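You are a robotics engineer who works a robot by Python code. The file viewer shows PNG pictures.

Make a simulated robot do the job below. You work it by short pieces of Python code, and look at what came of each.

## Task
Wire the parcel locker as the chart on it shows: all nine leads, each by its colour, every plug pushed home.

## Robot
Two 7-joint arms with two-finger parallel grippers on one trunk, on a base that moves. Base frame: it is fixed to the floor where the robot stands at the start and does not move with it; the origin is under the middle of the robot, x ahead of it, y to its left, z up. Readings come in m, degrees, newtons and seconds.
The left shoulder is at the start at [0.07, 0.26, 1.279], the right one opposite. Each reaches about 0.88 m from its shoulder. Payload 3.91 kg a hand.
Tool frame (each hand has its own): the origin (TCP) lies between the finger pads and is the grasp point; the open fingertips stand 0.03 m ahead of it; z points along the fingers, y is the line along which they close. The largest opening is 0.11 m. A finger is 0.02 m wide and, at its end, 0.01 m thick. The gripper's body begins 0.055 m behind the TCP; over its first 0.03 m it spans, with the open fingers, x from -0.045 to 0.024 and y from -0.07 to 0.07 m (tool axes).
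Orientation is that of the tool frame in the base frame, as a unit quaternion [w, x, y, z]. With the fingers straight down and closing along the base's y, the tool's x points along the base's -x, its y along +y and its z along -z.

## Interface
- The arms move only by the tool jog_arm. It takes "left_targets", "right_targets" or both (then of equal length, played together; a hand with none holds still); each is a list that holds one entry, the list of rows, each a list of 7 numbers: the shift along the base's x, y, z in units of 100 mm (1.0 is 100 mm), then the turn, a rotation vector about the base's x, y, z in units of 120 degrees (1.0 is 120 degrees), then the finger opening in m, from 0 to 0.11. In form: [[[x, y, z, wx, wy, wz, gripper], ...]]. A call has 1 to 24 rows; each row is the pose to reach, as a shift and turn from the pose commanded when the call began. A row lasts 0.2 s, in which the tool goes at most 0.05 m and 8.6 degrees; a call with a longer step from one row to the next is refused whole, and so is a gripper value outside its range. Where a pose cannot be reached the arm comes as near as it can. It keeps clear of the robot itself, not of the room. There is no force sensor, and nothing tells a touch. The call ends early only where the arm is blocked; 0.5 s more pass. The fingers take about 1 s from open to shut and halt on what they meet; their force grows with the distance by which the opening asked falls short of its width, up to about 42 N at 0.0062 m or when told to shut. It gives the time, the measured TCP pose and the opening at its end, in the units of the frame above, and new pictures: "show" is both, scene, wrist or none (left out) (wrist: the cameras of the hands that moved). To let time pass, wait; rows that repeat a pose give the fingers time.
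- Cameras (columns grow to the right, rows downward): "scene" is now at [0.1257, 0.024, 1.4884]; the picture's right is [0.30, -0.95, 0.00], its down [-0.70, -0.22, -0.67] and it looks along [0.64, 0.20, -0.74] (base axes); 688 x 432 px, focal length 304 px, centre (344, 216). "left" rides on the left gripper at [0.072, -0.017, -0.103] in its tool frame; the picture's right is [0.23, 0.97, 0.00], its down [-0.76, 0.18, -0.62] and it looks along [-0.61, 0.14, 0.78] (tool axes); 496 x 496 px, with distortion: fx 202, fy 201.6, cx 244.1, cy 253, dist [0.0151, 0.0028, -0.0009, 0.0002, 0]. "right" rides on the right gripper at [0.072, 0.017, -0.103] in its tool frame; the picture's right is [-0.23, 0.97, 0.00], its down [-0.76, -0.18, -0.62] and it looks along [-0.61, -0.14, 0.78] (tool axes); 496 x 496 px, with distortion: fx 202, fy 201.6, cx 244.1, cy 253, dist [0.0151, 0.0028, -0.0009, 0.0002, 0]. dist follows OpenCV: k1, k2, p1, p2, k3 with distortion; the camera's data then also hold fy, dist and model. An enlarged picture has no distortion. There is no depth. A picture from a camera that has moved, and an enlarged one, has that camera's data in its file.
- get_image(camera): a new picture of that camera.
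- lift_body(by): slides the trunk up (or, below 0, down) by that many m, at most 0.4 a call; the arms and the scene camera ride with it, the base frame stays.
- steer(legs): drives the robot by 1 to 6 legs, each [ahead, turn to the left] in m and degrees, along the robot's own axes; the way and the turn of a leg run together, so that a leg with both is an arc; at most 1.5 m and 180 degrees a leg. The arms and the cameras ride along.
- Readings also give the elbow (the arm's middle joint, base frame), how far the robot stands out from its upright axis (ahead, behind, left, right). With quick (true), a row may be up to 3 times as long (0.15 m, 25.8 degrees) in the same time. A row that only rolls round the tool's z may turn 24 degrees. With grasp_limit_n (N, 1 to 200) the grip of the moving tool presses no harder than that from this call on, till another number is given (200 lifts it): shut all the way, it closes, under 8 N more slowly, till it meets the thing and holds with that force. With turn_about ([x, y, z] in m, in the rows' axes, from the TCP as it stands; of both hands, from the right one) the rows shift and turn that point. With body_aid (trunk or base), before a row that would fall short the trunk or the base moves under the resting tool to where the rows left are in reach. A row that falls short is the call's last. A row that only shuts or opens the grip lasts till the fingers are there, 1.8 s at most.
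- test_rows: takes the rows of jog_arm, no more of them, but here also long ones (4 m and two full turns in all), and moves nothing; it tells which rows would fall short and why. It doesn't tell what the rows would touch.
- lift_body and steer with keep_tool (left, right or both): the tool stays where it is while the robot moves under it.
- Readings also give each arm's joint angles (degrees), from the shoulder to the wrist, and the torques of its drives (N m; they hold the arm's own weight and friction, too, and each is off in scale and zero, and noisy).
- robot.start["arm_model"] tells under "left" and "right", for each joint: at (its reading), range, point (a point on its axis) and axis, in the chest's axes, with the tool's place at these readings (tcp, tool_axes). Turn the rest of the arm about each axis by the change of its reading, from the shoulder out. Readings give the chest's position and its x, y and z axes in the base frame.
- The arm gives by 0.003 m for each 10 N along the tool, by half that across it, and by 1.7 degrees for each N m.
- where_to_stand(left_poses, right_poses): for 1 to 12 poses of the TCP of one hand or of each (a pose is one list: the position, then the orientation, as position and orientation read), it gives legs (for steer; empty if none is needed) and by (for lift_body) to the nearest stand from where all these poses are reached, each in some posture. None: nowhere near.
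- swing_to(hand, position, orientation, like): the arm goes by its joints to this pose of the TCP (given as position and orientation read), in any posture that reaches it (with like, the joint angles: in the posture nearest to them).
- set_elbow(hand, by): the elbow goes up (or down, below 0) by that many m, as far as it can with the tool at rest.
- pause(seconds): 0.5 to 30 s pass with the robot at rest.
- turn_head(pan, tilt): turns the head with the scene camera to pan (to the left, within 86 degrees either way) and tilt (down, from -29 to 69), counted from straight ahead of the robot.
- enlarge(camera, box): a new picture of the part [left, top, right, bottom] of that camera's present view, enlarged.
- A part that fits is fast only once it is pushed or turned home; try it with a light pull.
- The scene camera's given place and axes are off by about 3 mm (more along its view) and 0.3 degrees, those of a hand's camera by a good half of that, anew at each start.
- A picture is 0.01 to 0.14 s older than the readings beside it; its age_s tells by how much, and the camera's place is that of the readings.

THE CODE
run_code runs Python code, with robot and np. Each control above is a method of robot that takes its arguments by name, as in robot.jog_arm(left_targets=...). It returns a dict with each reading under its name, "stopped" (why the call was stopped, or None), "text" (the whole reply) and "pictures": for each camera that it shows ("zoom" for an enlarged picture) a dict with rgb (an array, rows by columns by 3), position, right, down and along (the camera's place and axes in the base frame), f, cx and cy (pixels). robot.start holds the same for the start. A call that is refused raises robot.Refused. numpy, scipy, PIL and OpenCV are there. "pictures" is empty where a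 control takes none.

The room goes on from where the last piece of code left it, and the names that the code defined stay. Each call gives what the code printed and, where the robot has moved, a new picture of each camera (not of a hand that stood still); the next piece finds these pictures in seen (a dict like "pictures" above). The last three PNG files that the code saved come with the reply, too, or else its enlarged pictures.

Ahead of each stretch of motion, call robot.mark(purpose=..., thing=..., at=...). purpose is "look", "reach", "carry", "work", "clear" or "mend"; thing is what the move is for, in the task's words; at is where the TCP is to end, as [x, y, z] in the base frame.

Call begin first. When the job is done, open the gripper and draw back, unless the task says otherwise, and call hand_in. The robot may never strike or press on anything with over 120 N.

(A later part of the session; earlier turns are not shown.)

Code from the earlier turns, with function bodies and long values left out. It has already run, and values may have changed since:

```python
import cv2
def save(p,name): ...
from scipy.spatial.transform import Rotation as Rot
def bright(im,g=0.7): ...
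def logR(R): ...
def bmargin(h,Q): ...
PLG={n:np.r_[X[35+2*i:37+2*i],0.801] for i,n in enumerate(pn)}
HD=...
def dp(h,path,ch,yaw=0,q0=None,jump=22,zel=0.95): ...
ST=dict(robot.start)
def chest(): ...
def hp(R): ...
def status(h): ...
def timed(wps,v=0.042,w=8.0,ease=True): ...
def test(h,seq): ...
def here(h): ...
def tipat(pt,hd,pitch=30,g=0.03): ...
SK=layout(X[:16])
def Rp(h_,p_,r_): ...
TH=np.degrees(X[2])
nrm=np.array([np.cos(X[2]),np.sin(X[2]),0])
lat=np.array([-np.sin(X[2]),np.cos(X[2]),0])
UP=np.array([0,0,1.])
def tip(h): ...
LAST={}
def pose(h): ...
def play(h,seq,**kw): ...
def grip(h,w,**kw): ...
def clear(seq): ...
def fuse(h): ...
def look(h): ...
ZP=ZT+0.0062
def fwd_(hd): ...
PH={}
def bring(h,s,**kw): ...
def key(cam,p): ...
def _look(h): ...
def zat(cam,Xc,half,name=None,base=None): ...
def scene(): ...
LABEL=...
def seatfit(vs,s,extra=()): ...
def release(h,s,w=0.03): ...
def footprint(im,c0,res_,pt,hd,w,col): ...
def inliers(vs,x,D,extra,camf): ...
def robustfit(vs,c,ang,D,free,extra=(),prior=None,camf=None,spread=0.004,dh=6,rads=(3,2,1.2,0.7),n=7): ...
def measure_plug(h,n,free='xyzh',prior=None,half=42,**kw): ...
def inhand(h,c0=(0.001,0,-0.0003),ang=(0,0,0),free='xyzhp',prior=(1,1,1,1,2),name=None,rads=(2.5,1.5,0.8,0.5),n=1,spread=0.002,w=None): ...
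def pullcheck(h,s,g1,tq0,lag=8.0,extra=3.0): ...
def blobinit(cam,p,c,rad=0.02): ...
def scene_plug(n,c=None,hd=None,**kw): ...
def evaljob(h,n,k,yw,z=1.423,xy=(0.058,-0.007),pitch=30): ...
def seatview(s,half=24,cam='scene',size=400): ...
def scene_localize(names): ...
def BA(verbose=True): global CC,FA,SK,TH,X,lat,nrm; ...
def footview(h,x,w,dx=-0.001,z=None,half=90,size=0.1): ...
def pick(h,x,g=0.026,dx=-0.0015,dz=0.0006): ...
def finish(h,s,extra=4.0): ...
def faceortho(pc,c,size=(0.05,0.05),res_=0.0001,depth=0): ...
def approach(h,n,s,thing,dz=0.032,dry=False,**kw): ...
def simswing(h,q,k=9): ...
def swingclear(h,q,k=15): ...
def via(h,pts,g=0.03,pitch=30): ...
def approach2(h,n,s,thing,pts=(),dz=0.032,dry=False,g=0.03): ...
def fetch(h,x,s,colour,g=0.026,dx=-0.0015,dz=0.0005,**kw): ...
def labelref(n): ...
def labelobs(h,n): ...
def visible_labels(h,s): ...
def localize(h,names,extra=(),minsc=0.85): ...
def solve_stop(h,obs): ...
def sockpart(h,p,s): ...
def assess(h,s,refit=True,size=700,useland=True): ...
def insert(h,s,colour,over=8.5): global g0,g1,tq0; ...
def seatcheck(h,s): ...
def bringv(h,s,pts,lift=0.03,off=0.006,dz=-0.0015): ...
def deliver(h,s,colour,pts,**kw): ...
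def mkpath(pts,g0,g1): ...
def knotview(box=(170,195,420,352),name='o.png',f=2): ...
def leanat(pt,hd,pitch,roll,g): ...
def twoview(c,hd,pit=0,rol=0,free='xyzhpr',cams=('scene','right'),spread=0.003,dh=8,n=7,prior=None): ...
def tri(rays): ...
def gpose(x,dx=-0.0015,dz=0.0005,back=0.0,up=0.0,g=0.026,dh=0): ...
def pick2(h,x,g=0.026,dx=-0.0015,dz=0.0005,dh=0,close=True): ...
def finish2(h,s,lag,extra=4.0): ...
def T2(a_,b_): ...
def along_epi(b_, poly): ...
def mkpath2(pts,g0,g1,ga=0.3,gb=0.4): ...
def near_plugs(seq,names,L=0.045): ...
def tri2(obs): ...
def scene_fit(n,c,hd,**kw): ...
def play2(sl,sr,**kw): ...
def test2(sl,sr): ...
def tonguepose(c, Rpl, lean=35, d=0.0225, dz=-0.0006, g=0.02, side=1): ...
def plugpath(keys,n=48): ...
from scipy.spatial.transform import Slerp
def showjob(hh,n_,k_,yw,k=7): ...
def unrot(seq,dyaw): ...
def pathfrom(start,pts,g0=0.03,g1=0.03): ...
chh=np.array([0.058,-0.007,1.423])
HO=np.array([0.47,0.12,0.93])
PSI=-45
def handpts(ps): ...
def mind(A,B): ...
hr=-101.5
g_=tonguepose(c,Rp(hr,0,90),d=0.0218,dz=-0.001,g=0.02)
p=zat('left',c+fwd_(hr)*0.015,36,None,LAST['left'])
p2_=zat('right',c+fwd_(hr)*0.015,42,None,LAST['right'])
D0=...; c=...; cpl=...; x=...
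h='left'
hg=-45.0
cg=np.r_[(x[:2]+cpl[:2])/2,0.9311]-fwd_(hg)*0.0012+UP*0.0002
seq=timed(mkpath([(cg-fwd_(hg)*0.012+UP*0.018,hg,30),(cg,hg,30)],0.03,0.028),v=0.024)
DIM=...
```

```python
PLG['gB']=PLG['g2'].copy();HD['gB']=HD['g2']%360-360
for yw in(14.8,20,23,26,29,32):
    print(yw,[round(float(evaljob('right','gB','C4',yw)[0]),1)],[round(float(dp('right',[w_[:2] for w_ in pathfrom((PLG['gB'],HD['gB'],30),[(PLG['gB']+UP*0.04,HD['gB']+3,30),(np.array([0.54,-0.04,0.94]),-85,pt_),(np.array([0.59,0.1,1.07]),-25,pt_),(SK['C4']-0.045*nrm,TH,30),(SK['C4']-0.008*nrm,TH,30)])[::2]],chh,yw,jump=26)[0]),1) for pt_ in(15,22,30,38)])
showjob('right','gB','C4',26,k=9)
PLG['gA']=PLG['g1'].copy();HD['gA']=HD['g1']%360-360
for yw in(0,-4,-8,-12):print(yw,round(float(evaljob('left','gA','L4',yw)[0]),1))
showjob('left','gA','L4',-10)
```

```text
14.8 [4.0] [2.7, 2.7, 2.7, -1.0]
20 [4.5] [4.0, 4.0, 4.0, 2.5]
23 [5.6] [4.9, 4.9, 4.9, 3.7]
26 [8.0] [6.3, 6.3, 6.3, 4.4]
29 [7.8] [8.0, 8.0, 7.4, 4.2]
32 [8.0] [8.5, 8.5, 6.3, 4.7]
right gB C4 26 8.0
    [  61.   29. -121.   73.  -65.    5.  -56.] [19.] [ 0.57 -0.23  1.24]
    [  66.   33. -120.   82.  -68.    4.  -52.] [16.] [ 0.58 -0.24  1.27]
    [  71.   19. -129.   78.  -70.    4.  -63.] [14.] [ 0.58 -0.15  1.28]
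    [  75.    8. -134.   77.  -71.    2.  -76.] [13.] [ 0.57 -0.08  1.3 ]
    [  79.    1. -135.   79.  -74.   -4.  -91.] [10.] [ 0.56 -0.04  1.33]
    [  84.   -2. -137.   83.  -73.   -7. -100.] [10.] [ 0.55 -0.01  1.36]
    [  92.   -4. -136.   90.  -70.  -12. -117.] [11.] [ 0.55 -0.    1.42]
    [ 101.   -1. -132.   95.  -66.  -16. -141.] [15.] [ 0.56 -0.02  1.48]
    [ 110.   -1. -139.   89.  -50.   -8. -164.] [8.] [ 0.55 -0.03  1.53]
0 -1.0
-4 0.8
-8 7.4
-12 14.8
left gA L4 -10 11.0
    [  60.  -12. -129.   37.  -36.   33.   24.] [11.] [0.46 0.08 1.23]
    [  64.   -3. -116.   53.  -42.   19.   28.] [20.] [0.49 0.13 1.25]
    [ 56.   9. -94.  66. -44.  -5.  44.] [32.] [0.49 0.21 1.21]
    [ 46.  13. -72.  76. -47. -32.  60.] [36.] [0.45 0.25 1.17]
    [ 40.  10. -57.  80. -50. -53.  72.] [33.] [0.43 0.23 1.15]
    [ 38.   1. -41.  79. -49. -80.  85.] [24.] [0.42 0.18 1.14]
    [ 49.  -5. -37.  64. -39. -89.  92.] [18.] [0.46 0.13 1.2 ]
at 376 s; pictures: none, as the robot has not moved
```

```python
h='left';p0_,R0_=pose(h);d_=-fwd_(hg)*0.0005+np.cross(UP,fwd_(hg))*(-0.001)
play(h,[(p0_+d_,R0_,0.022),(p0_+d_,R0_,0.0)])
if 0.0135<ST['left_gripper_width']<0.0158:
    robot.mark(purpose="clear",thing="yellow plug's tongue (right hand lets go)",at=pose('right')[0].tolist())
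    grip('right',0.024);look('left')
    xb,imb=inhand(h,(0.001,0,-0.0003),(0,-1,0),free='xyzhp',prior=(0.6,0.4,1,0.6,3));PH[h]=xb;save(imb,'g.png')
scene()
DY=12.2;BC=np.array([0.059,-0.006,0]);wr_=BC+Rp(-DY,0,0)@(PLG['g2']+UP*0.065-BC);hw=HD['g2']%360-DY
pr,Rr=pose('right');back=(pr-0.03*Rr[:,2],Rr,0.026);m2=tipat(np.array([0.48,-0.10,0.92]),115,30,0.03)
mid=((back[0]+m2[0])/2+np.array([0,0,0.008]),Slerp([0,1],Rot.from_matrix([Rr,m2[1]]))(0.45).as_matrix(),0.03)
wR=[here('right'),back,mid]+pathfrom((np.array([0.48,-0.10,0.92]),115,30),[(np.array([0.465,-0.20,0.90]),160,30),(wr_,hw,30)])
sr=timed(wR);print(len(sr),clear(sr),test('right',sr))
b_=SK['L3']-0.0455*nrm-0.006*lat-0.0015*UP
wl=mkpath([(np.array([0.50,0.095,0.99]),-30,29),(np.array([0.60,0.04,1.04]),-2,30),(b_,TH,30)],0,0)
sl=[here('left')]*6+timed(wl,v=0.036,w=6);print(len(sl),clear(sl),near_plugs(sl,['C3','C8','C7']));print(test2(sl,sr));print([mind(a_,b__) for a_,b__ in zip(sl,sr)])
print(test2(sl+[sl[-1]]*(len(sr)-len(sl))+[tipat(SK['L3']-d_*nrm,TH) for d_ in(0.025,0.015,0.004)],sr))
```

```text
err mm fwd/left/up: cam [-0.3  0.4  0.2] reading [0.7 1.7 0.5] rot [ 0.01 -0.14  0.  ] w 0.0147
  w 0.0238 t 377.4
  in hand mm [ 0.51 -0.03 -0.11] ang [-0.28 -0.56  0.  ] (np.float64(14.8), 0.24, 22, array([0.98, 0.21, 0.66, 0.23, 0.53]))
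26 hand clears face 128 mm, table 61 mm every row is in reach
18 hand clears face 49 mm, table 184 mm {'C3': 107, 'C8': 101, 'C7': 136}
every row is in reach
[0.041, 0.054, 0.067, 0.08, 0.094, 0.109, 0.114, 0.108, 0.102, 0.1, 0.101, 0.101, 0.103, 0.096, 0.099, 0.12, 0.123, 0.135]
every row is in reach
at 377 s; pictures: scene, right, left, g.png
```

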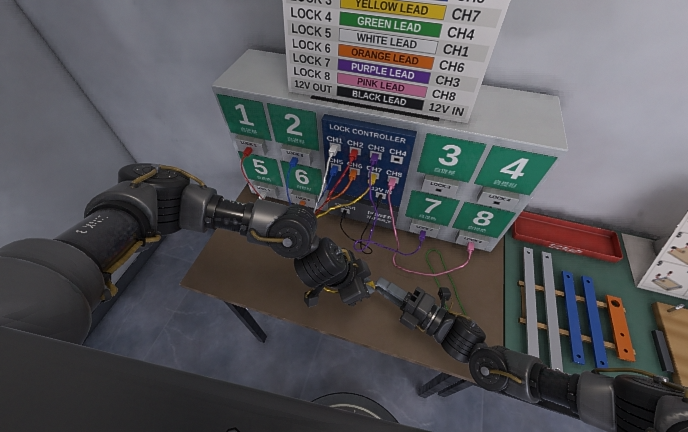

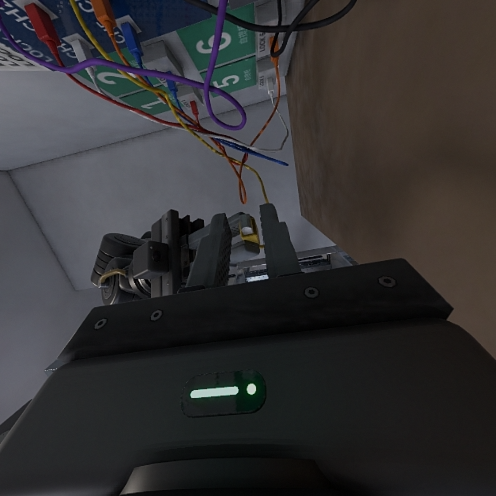

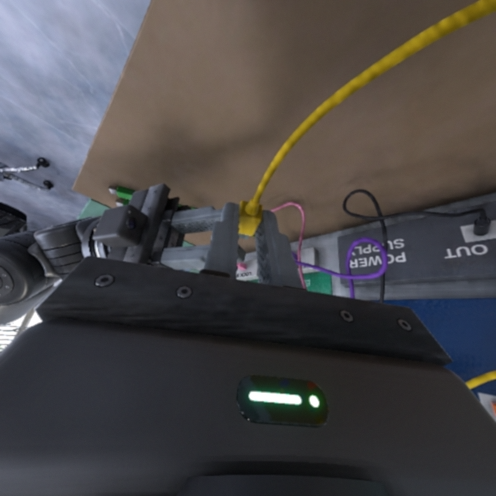

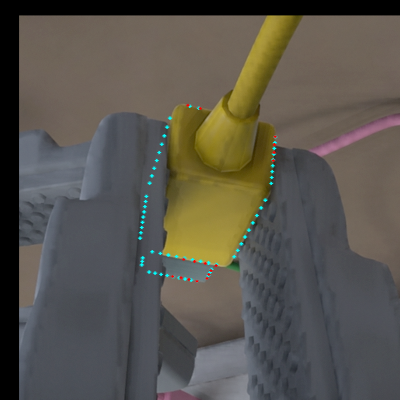

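```python
sr_=timed(wR,v=0.046,w=8.5);mx=max(np.degrees(np.linalg.norm(logR(R_@pose('right')[1].T))) for _,R_,_ in sr_);print(len(sr_),mx)
if len(sr_)<=24 and mx<175: sr=sr_
robot.mark(purpose="carry",thing=f"yellow lead to {LABEL['L3']}",at=sl[-1][0].tolist())
play2(sl,sr);status('left');status('right');h='left';g_,im=assess('left','L3',size=800);save(im,'o.png');scene()
```

```text
24 107.47004652879772
   left err mm [-1.2 -1.3 -0.1] rot [-0.04  0.04 -0.11] w 0.0147
   right err mm [2.1 0.6 0.4] rot [-0.15  0.26 -0.44] w 0.0297
left tcp [0.6757 0.0384 1.0666] tip [0.6905 0.0407 1.0406] head/pitch/roll [ 9.   29.96 -0.04] w 0.0147 q [76.9, -15.8, -93.6, 54.5, -67.0, -36.7, 147.9] chest [ 0.0583 -0.0061  1.4233] 14.78 t 382.5
right tcp [ 0.4712 -0.2612  0.8971] tip [ 0.4576 -0.2678  0.8712] head/pitch/roll [-153.98   30.3     0.02] w 0.0297 q [71.8, 34.4, -126.5, 89.1, -64.8, 6.6, -46.2] chest [ 0.0583 -0.0061  1.4233] 14.78 t 382.5
  in hand mm [ 0.51 -0.1  -0.17] ang [-0.53 -1.12  0.  ] (np.float64(11.9), 0.17, 16, array([0.06, 0.06, 0.24, 0.38]))
   left L4 score 0.98 left/up [ 0.31 -0.46] size [12.94  8.92]
   label L7 score 0.98 [-0.3  1.1]
   label L8 score 0.98 [0.4 0.7]
  stop offset [-0.98  0.02  0.74 -0.62  0.35  0.87] res [ 0.  -0.9  0.3  0.9 -0.4 -0.1]
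   socket L3 edges {'L': 0.23, 'T': -0.36, 'B': -0.43}
  stop offset [-0.71 -0.11  1.07  0.07  1.44  0.57] res [-0.3 -0.1  0.2  2.  -0.5  0.   0.4 -1. ]
  shoulder gap 34.2 | tip left -7.29 up -0.85 mm | yaw/pitch/roll [-0.61 -1.   -0.02] torques [22.9, -2.8, 6.82, 0.75, 0.66, -0.49, 0.14]
at 383 s; pictures: scene, right, left, o.png
```

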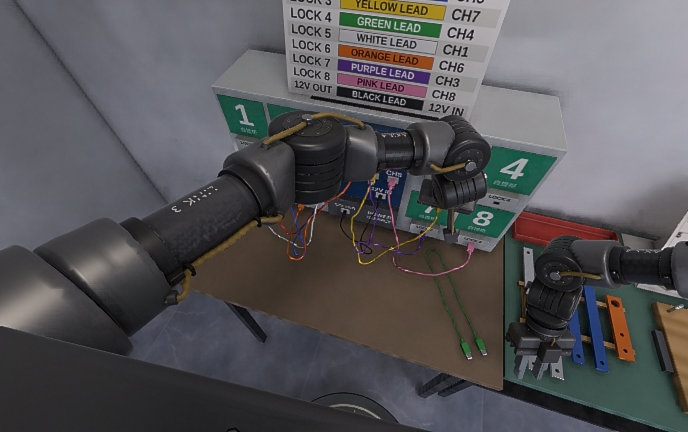

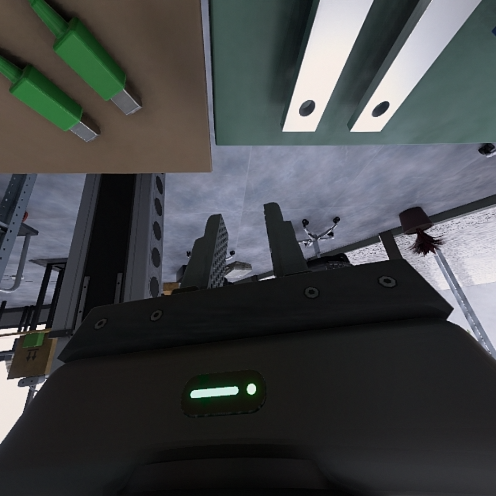

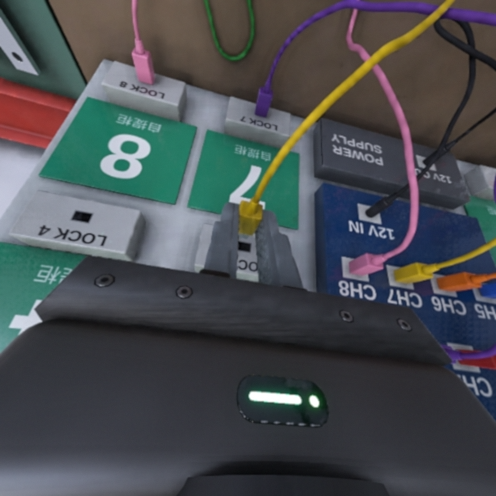

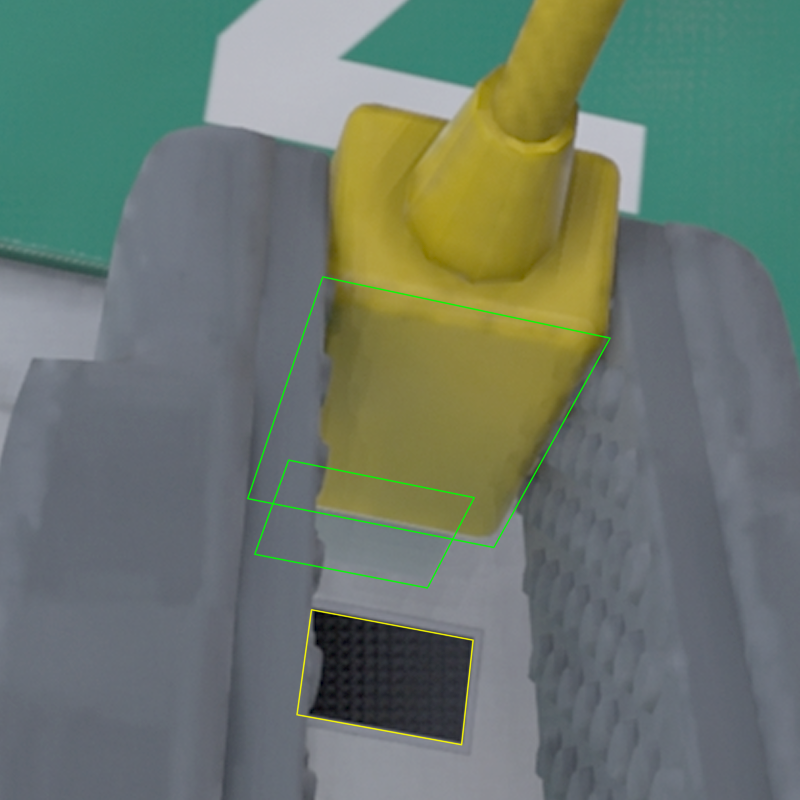

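```python
ok=insert(h,'L3','yellow');print(ok);status(h)
```

```text
err mm fwd/left/up: cam [ 1.5  0.7 -0.9] reading [ 1.5  0.7 -1.1] rot [-0.09 -0.21 -0.04] w 0.0147
  in hand mm [ 0.51 -0.06 -0.21] ang [-0.45 -0.73  0.  ] (np.float64(15.7), 0.5, 21, array([0.05, 0.14, 0.18, 0.45]))
   left L4 score 0.97 left/up [ 0.87 -0.31] size [12.98  8.98]
   label C8 score 1.00 [-0.4 -0.5]
   label C7 score 1.00 [-0.8 -0.5]
  stop offset [-0.72 -0.38  0.71  0.19 -0.11  0.05] res [ 0.1 -0.   0.3 -0.2 -0.4 -0.1]
   socket L3 edges {'L': 0.48, 'T': 0.01}
  stop offset [-0.67 -0.7   0.69  0.39 -0.15  0.84] res [-0.5  0.1 -0.2 -0.2 -0.5 -0.2  2.3  0. ]
  shoulder gap 16.6 | tip left 0.23 up -0.04 mm | yaw/pitch/roll [-0.07 -0.17 -0.07] torques [23.6, -2.32, 6.54, 1.0, 0.76, -0.5, 0.2]
  moved fwd/left/up [16.9 -0.2  1.8] asked (25.12, np.float64(-0.23), -0.56) w 0.0147 
   left L4 score 0.97 left/up [0.24 0.91] size [13.03  9.02]
   label C8 score 0.99 [0.4 1. ]
   label C7 score 0.99 [0.5 0.9]
  stop offset [ 0.16 -0.22 -0.98 -0.11  0.08 -0.23] res [ 0.1 -0.  -0.1  0.3  0.1 -0.2]
  shoulder gap -0.3 | tip left -0.08 up 0.06 mm | yaw/pitch/roll [-0.21  0.75 -0.04] torques [31.57, 2.03, 6.24, -2.36, 3.68, -2.49, 0.12]
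force [16.2 -0.1  2.9]
True
left tcp [0.7088 0.0514 1.0692] tip [0.7229 0.0537 1.0429] head/pitch/roll [ 9.37 28.52 -0.02] w 0.0147 q [77.6, -19.4, -93.8, 38.8, -61.8, -29.4, 136.3] chest [ 0.0539 -0.0065  1.4229] 14.79 t 385.7
at 386 s; pictures: scene, left, o.png
```

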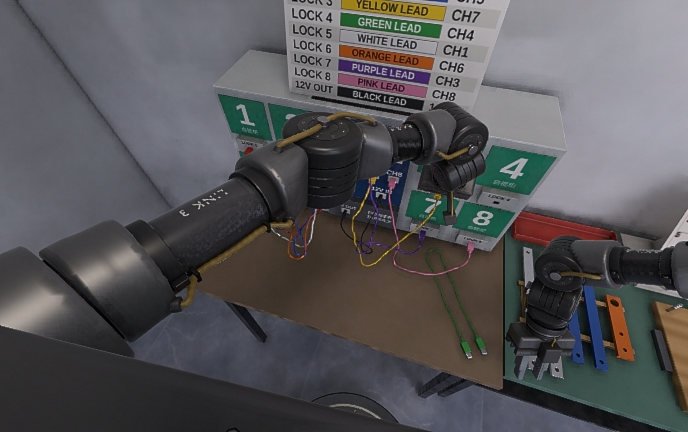

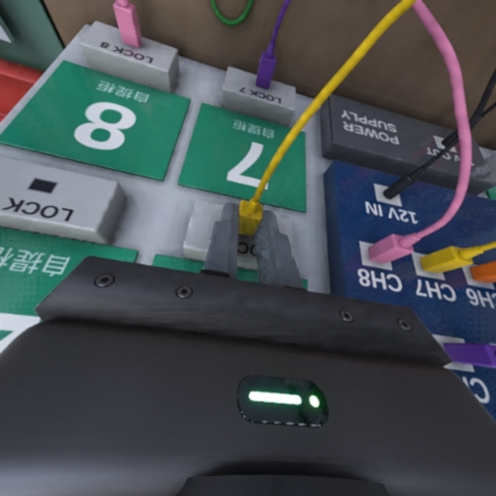

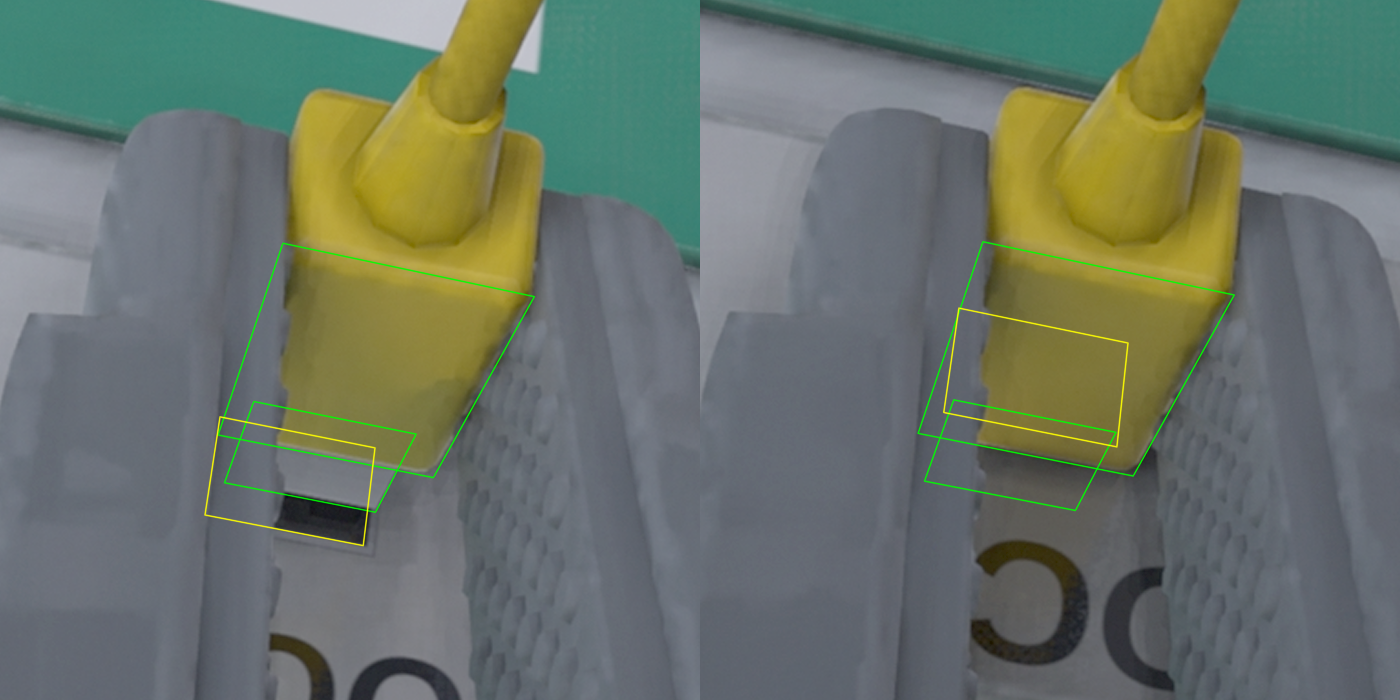

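```python
ok=finish(h,'L3')
if ok:
    save(seatcheck(h,'L3'),'o.png');status(h)
    ims=[scene_fit('g1',PLG['g1'],HD['g1']),scene_fit('g2',PLG['g2'],HD['g2'])];save(np.hstack(ims),'a.png')
```

```text
moved fwd/left/up [-0.4  0.5 -0.7] asked (np.float64(-12.229562027558861), 0, 0.6) w 0.0147 
   left L4 score 0.97 left/up [ 1.02 -0.51] size [13.03  9.01]
   label C8 score 1.00 [ 0.5 -0.5]
   label C7 score 1.00 [ 0.4 -0.5]
  stop offset [-0.16 -0.73  0.65 -0.24  0.02 -0.16] res [ 0.2 -0.1  0.1  0.1 -0.1  0. ]
  shoulder gap -0.2 | tip left 0.00 up 0.11 mm | yaw/pitch/roll [-0.1  -0.18 -0.17] torques [23.53, -2.82, 5.91, 0.97, 0.2, -0.25, 0.25]
force [-2.5  1.   1.1]
holds True
  w 0.0298 t 387.0
   left L4 score 0.97 left/up [ 0.9  -0.16] size [13.09  9.07]
   label C8 score 0.99 [ 1.6 -0.2]
   label C7 score 0.99 [ 1.7 -0.3]
  stop offset [ 0.53 -1.07  0.04  0.27  0.05 -0.33] res [ 0.1  0.1  0.2  0.1 -0.2 -0.3]
   left L4 score 0.97 left/up [ 0.9  -0.16] size [13.09  9.07]
   label C8 score 0.99 [ 1.6 -0.2]
   label C7 score 0.99 [ 1.7 -0.3]
  stop offset [ 0.53 -1.07  0.04  0.27  0.05 -0.33] res [ 0.1  0.1  0.2  0.1 -0.2 -0.3]
   label L3 score 0.86 [ 1.3 -0.1]
  stop offset [ 0.54 -1.13  0.02  0.35  0.05 -0.17] res [ 0.   0.   0.1 -0.  -0.2 -0.5  0.2  0.4]
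  seat of L3 if on axis: gap -0.59 left 0.15 (0.27, 40, array([0.1 , 0.04, 0.01]))
left tcp [0.7055 0.0522 1.0695] tip [0.72   0.0546 1.0434] head/pitch/roll [ 9.5 29.5 -0.2] w 0.0298 q [77.4, -17.7, -93.4, 43.9, -62.6, -32.2, 139.3] chest [ 0.0585 -0.0065  1.4233] 14.79 t 387.0
   g1 [   0.4767   -0.1477    0.8057 -141.5286] (np.float64(32.0), 0.47, 44, array([0.06, 0.05, 0.22]))
   g2 [   0.502    -0.1787    0.8057 -141.4915] (np.float64(30.5), 0.43, 44, array([0.07, 0.05, 0.21]))
at 387 s; pictures: scene, left, r.png, o.png, a.png
```

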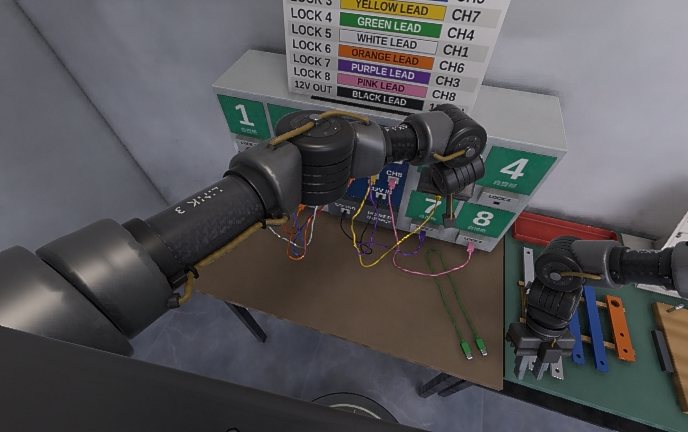

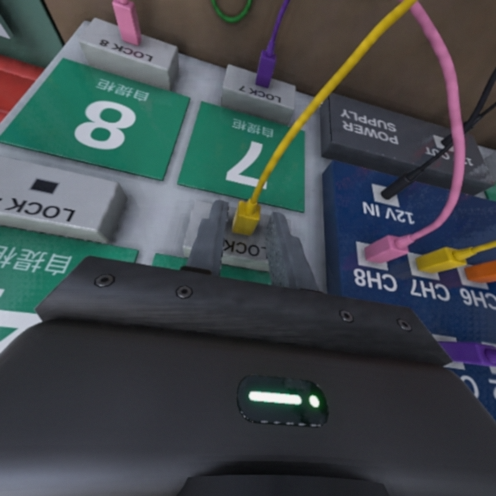

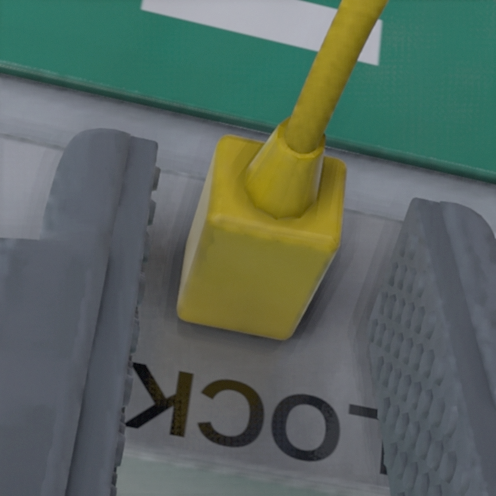

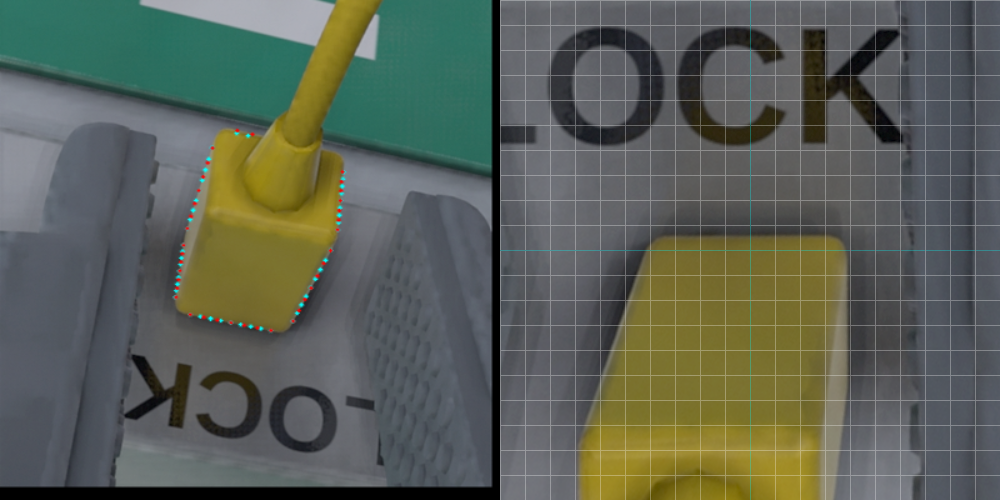

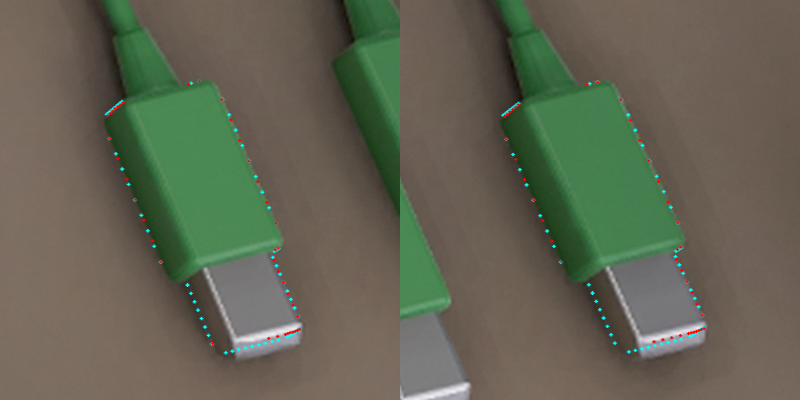

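```python
hg1=HD['g1']%360;b4=SK['C4']-0.0455*nrm+0.006*lat-0.0015*UP
cw=[(PLG['g1']+np.array([0.003,0.004,0.04]),hg1-5,30),(np.array([0.485,-0.07,0.91]),140,30),(np.array([0.50,0.03,0.96]),75,40),(np.array([0.575,0.115,1.07]),25,42),(b4,TH,30)]
pth=pathfrom((PLG['g1'],hg1,30),cw+[(SK['C4']-0.008*nrm,TH,30)]);ch_,yw_=chest()
v,i,tr=dp('right',[w_[:2] for w_ in pth],ch_,yw_,jump=26);print(v,i)
if tr is not None:
    for j in range(0,len(tr),5): print(np.degrees(tr[j]).round(0),bmargin('right',tr[j:j+1]).round(0))
hg2=HD['g2']%360;bl4=SK['L4']-0.0455*nrm+0.006*lat-0.0015*UP
pth2=pathfrom((PLG['g2'],hg2,30),[(PLG['g2']+UP*0.04,hg2-5,30),(np.array([0.51,-0.15,0.89]),140,30),(np.array([0.55,-0.12,0.96]),70,32),(np.array([0.63,-0.10,1.03]),22,32),(bl4,TH,30),(SK['L4']-0.008*nrm,TH,30)])
v,i,tr=dp('right',[w_[:2] for w_ in pth2],ch_,yw_,jump=26);print(v,i)
for hd_ in(230,245,260,275):
    for c_ in((0.50,-0.17),(0.54,-0.13),(0.57,-0.1)):
        print(hd_,c_,round(float(dp('right',[tipat(np.r_[c_,ZP+dz_],hd_)[:2] for dz_ in(0,0.03)],ch_,yw_)[0])),end=' | ')
    print()
h='left';t0=tip(h)
wl=mkpath([(t0-0.035*nrm+0.022*UP,TH,29),(np.array([0.58,0.10,1.085]),-5,27),(np.array([0.46,0.28,1.04]),-25,25)],0.03,0.03);sl=timed(wl);print(len(sl),clear(sl),near_plugs(sl,['C3','C8','C7']),test(h,sl))
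```

```text
2.684651350089804 41
[  64.   10. -128.   63.  -66.   12.  -56.] [18.]
[  72.   19. -123.   77.  -64.   17.  -32.] [20.]
[  73.   28. -119.   85.  -54.   18.   -4.] [28.]
[  69.   36. -110.   95.  -46.    8.   24.] [37.]
[ 53.  42. -86. 104. -47.  -8.  44.] [37.]
[ 26.  35. -51. 112. -54. -34.  56.] [30.]
[ 16.  14. -31. 119. -70. -68.  76.] [14.]
[ 25.   2. -39. 112. -41. -96.  72.] [19.]
[ 47. -11. -28.  75. -33. -97.  68.] [12.]
12.579586472196697 41
230 (0.5, -0.17) 15 | 230 (0.54, -0.13) 12 | 230 (0.57, -0.1) 14 | 
245 (0.5, -0.17) 12 | 245 (0.54, -0.13) 11 | 245 (0.57, -0.1) 9 | 
260 (0.5, -0.17) 11 | 260 (0.54, -0.13) 11 | 260 (0.57, -0.1) 11 | 
275 (0.5, -0.17) 11 | 275 (0.54, -0.13) 12 | 275 (0.57, -0.1) 12 | 
11 hand clears face 34 mm, table 307 mm {'C3': 106, 'C8': 100, 'C7': 133} every row is in reach
at 387 s; pictures: scene
```

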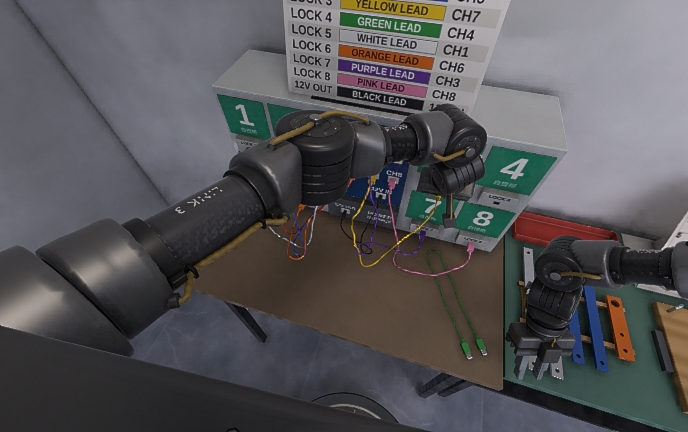

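```python
best=None
for p1_,p2_,z2_,x2_ in[(45,48,1.05,0.58),(45,45,1.03,0.59),(40,40,1.04,0.60),(45,52,1.07,0.58),(36,36,1.06,0.61),(45,45,1.06,0.60)]:
    cw_=[(PLG['g1']+np.array([0.003,0.004,0.04]),hg1-5,30),(np.array([0.485,-0.07,0.91]),140,31),(np.array([0.51,0.03,0.955]),75,p1_),(np.array([x2_,0.115,z2_]),22,p2_),(b4,TH,30)]
    pth=pathfrom((PLG['g1'],hg1,30),cw_+[(SK['C4']-0.008*nrm,TH,30)]);v,i,tr=dp('right',[w_[:2] for w_ in pth],ch_,yw_,jump=26);print(p1_,p2_,z2_,x2_,round(float(v),1),None if tr is None else np.argmin(bmargin('right',tr)))
    if best is None or v>best[0]: best=(v,cw_)
cw=best[1]
h='right';pre=PLG['g1']+UP*0.032;t0=tip(h)
sr=timed(pathfrom((t0,hp(pose(h)[1])[0]%360,30),[(pre+np.array([0.0,-0.03,0.016]),hg1-2,30),(pre,hg1,30)],0.03,0.03));sr=[here(h)]*(len(sl)-len(sr))+sr
t_=test2(sl,sr);print(t_,[mind(a_,b__) for a_,b__ in zip(sl,sr)])
if 'every row' in t_:
    robot.mark(purpose="reach",thing="green lead (the left hand draws back from LOCK 3)",at=tipat(PLG['g1'],hg1)[0].tolist())
    play2(sl,sr);status('left');status(h);scene();x,im=measure_plug(h,'g1');save(np.hstack([cv2.resize(im,(600,600)),footview(h,x,0.026)]),'o.png')
    print(test(h,timed([here(h)]+pathfrom((PLG['g1'],hg1,30),cw+[(SK['C4']-0.004*nrm,TH,30)]))))
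```

```text
45 48 1.05 0.58 12.0 38
45 45 1.03 0.59 12.3 38
40 40 1.04 0.6 12.3 38
45 52 1.07 0.58 11.9 38
36 36 1.06 0.61 -1.0 None
45 45 1.06 0.6 12.4 38
every row is in reach [0.137, 0.133, 0.148, 0.177, 0.206, 0.234, 0.249, 0.25, 0.254, 0.258, 0.261]
   left err mm [ 0.6 -0.8 -2. ] rot [ 0.35  0.01 -0.07] w 0.0298
   right err mm [-2.   1.5 -0.7] rot [ 0.07 -0.24  0.13] w 0.0297
left tcp [0.4491 0.2846 1.0652] tip [0.4605 0.2794 1.0379] head/pitch/roll [-25.07  24.84   0.31] w 0.0298 q [79.0, 41.2, -101.6, 126.0, -58.4, -34.0, 124.8] chest [ 0.0594 -0.0055  1.4213] 14.77 t 389.6
right tcp [ 0.4864 -0.1369  0.863 ] tip [ 0.4748 -0.1463  0.837 ] head/pitch/roll [-141.4    29.77    0.1 ] w 0.0297 q [68.4, 12.9, -126.7, 72.7, -67.8, 10.1, -50.9] chest [ 0.0594 -0.0055  1.4213] 14.77 t 389.6
   g1 at [ 0.4764 -0.1472  0.8043] shift mm [-0.3  0.5 -1.4] ang [-141.6    0.     0. ] (np.float64(45.0), 0.32, 56, array([0.38, 0.23, 0.32, 0.15]))
right hand would fall short: row 13 (row 13: joint 2, 5 at its end (1 is at the shoulder); short by 0.025 m and 151.0 degrees; another posture of the arm reaches the last pose; with body_aid the robot looks for a place from which the rows are in reach)
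at 390 s; pictures: scene, right, left, o.png
```

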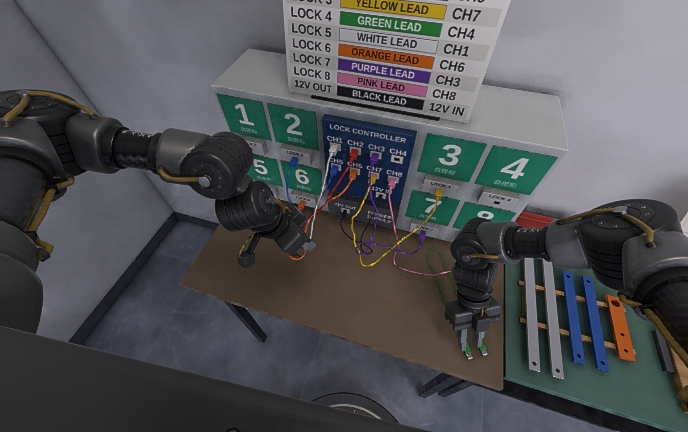

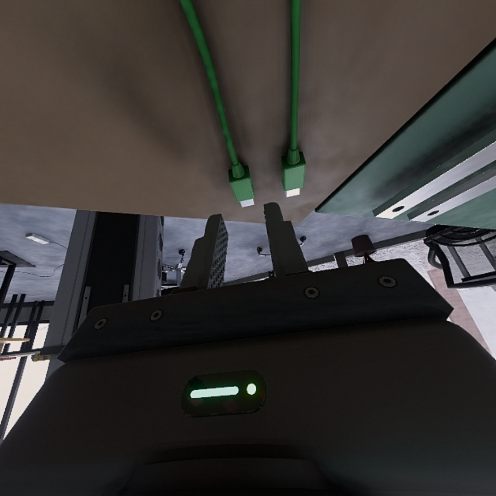

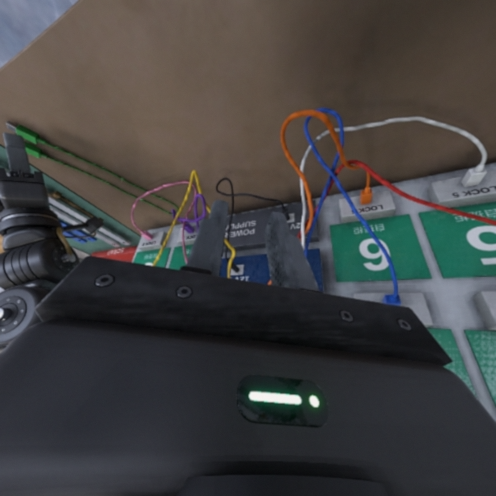

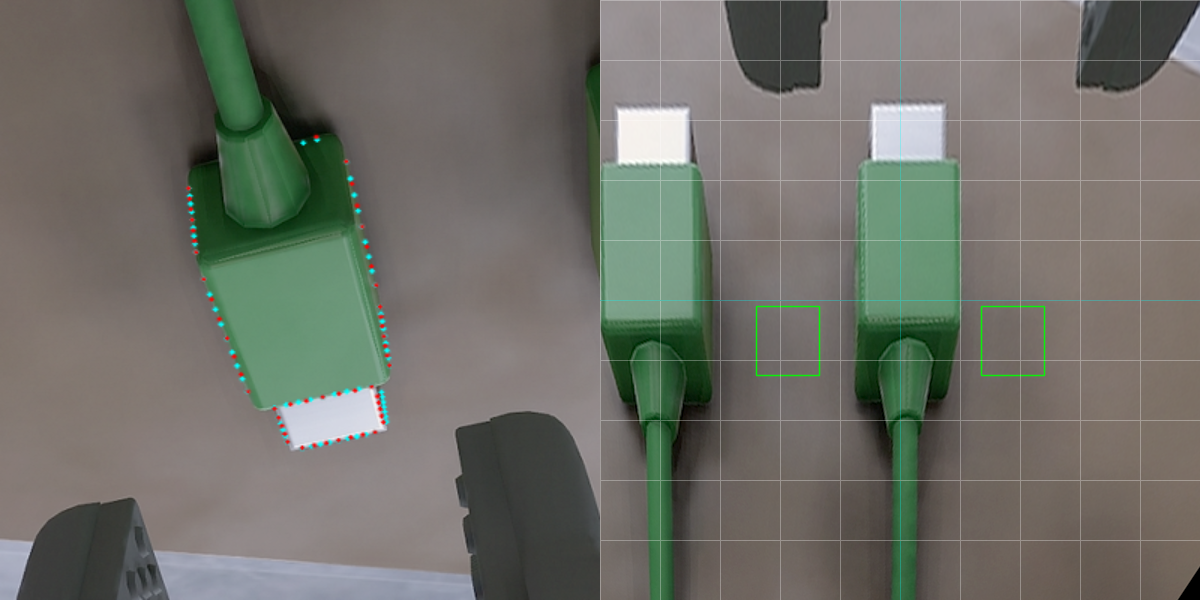

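```python
def torows(seq,p0,R0):
    out=[];prev=np.zeros(3)
    for p,R,g in seq:
        rv=np.degrees(logR(R@R0.T));n=np.linalg.norm(rv)
        if n>90:
            alt=rv-360*rv/n
            if np.linalg.norm(alt-prev)<np.linalg.norm(rv-prev): rv=alt
        prev=rv;out.append([*map(float,(p-p0)*10),*map(float,rv/120),float(np.clip(g,0,0.11))])
    return out
t_=test(h,timed([here(h)]+pathfrom((PLG['g1'],hg1,30),cw+[(SK['C4']-0.004*nrm,TH,30)])));print(t_)
if 'every row' in t_:
    x[2]=(x[2]+ZP)/2;x[:2]-=fwd_(x[3])[:2]*0.0008
    ok=pick(h,x);print(ok);status(h);scene()
    seq=timed(pathfrom((tip(h),hp(pose(h)[1])[0]%360,30),cw,0,0),w=8.3);print(len(seq),clear(seq),near_plugs(seq,['C3','C8','L3']),test(h,seq),min(mind(here('left'),b__) for b__ in seq))
```

```text
every row is in reach
  err mm fwd/left/up: cam [ 1.7  1.2 -0.3] reading [ 2.   1.5 -0.3] rot [-0.26 -0.11  0.11] w 0.0267
  in hand mm [ 1.19 -0.25 -0.73] ang [0.05 0.53 0.  ] (np.float64(42.3), 0.26, 53, array([0.49, 0.07, 0.27, 0.22, 0.32]))
  w 0.0147 t 391.6
  in hand mm [ 1.19  0.27 -0.37] ang [1.06 0.91 0.  ] (np.float64(14.7), 0.28, 20, array([0.06, 0.12, 0.22, 0.43]))
True
right tcp [ 0.4896 -0.1382  0.8312] tip [ 0.4777 -0.1475  0.8053] head/pitch/roll [-141.47   30.13   -0.26] w 0.0147 q [63.8, 10.2, -126.6, 62.4, -67.5, 11.1, -56.7] chest [ 0.0596 -0.0046  1.4221] 14.78 t 391.6
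29 hand clears face 49 mm, table 80 mm {'C3': 91, 'C8': 158, 'L3': 99} every row is in reach 0.077
at 392 s; pictures: scene, right, g.png
```

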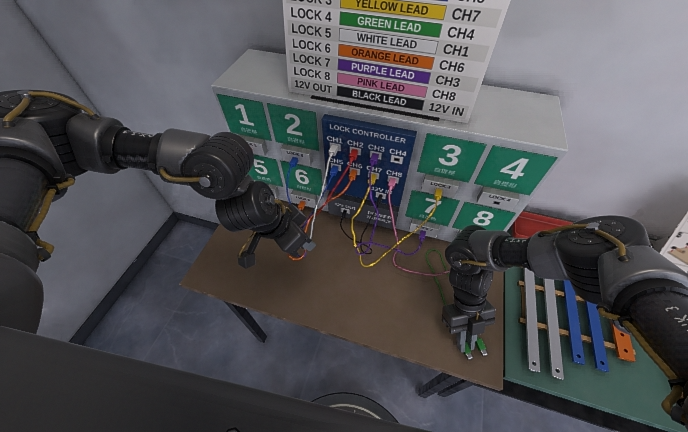

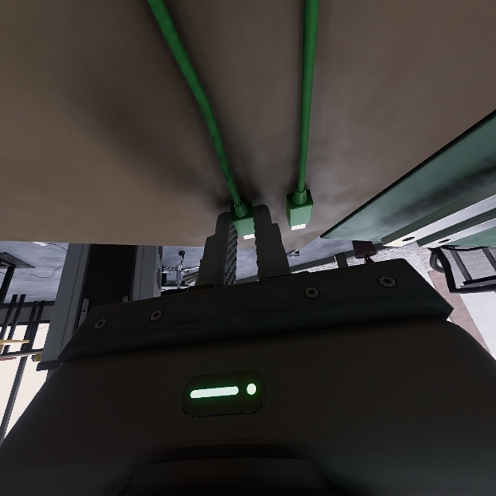

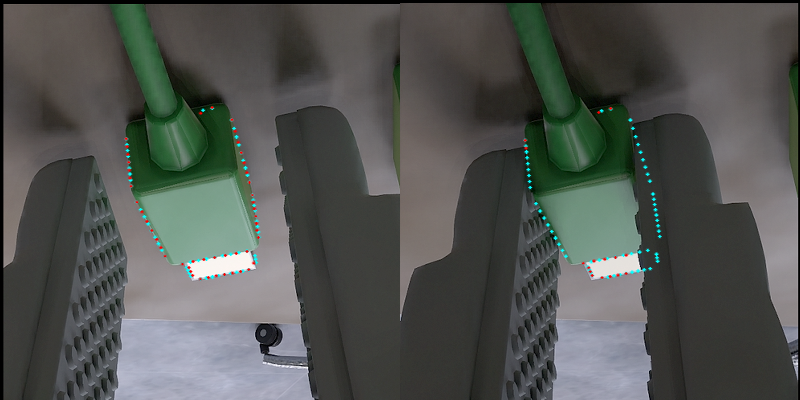

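```python
robot.mark(purpose="carry",thing=f"green lead to {LABEL['C4']}",at=seq[-1][0].tolist())
play(h,seq[:15]);status(h);scene();knotview((330,200,570,380),'a.png')
```

```text
err mm fwd/left/up: cam [-1.4 -1.   1.4] reading [-1.1 -0.6  1.7] rot [0.18 0.33 0.02] w 0.0148
right tcp [ 0.5004 -0.0386  0.9563] tip [ 0.4954 -0.0205  0.9329] head/pitch/roll [105.34  38.57   0.17] w 0.0148 q [49.2, 43.4, -82.5, 103.0, -44.3, -5.8, 42.2] chest [ 0.0594 -0.0056  1.4221] 14.78 t 395.2
at 395 s; pictures: scene, right, a.png
```

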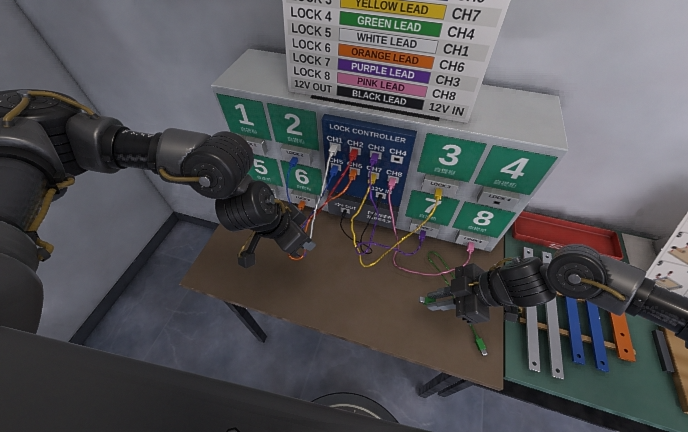

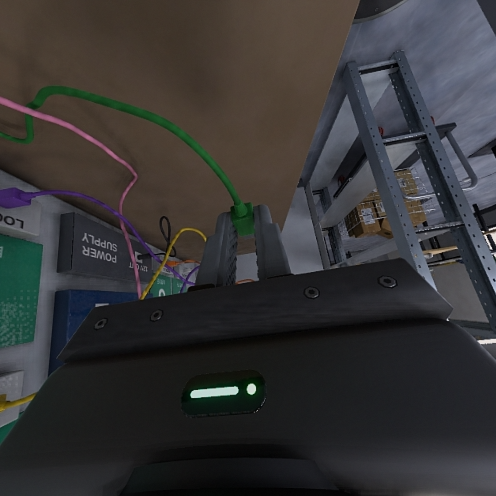

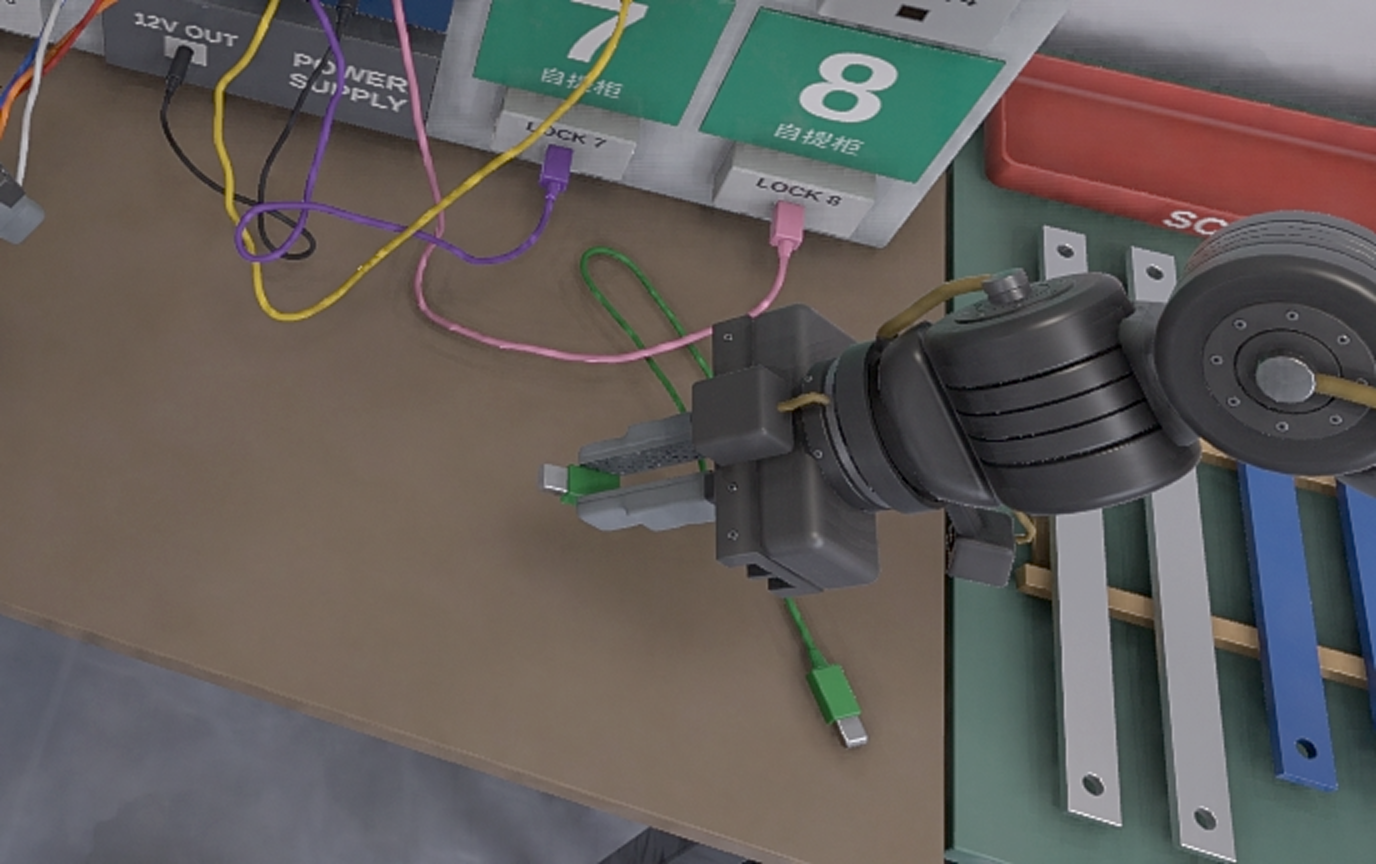

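```python
rest=seq[14:];rest=timed([here(h)]+rest[1:],w=8.2);t_=test(h,rest);print(len(rest),t_)
if 'every row' in t_:
    play(h,rest);status(h);g_,im=assess(h,'C4',size=800);save(im,'o.png');scene();knotview((330,200,570,380),'a.png')
```

```text
15 every row is in reach
  err mm fwd/left/up: cam [-1.7  1.1 -1.3] reading [-1.2  1.4 -0. ] rot [ 0.03 -0.46 -0.05] w 0.0148
right tcp [0.6544 0.1681 1.1376] tip [0.6694 0.1705 1.1117] head/pitch/roll [ 9.05 30.46  0.03] w 0.0148 q [42.0, -13.0, -27.6, 82.3, -40.2, -103.3, 74.4] chest [ 0.059  -0.0041  1.4235] 14.77 t 398.7
  (camera moved [-0.0003  0.      0.0001] )
  in hand mm [ 1.19  0.15 -0.49] ang [0.65 0.82 0.  ] (np.float64(13.9), 0.17, 18, array([0.07, 0.12, 0.23, 0.43]))
  (camera moved [-0.0003  0.      0.0001] )
   right L4 score 0.96 left/up [-1.29 -1.57] size [13.11  9.1 ]
  (camera moved [-0.0003  0.      0.0001] )
   label C2 score 0.99 [ 0.6 -1.3]
  (camera moved [-0.0003  0.      0.0001] )
   label C1 score 0.99 [ 0.8 -1.5]
  stop offset [ 0.92  0.04  1.05  0.51  0.12 -0.2 ] res [-0.1  0.2  0.3  0.4 -0.1 -0.5]
  (camera moved [-0.0003  0.      0.0001] )
   socket C4 edges {'R': -0.07, 'T': 0.14, 'B': 0.01}
  stop offset [ 0.94  0.12  1.02  0.43  0.15 -0.34] res [-0.   0.   0.5  0.2 -0.  -0.7 -0.2  0.4]
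  shoulder gap 32.4 | tip left 7.10 up -3.52 mm | yaw/pitch/roll [0.58 0.37 0.05] torques [17.73, -7.19, 2.69, 4.77, 0.42, -0.06, 0.18]
  (camera moved [-0.0003  0.      0.0001] )
at 399 s; pictures: scene, right, o.png, a.png
```

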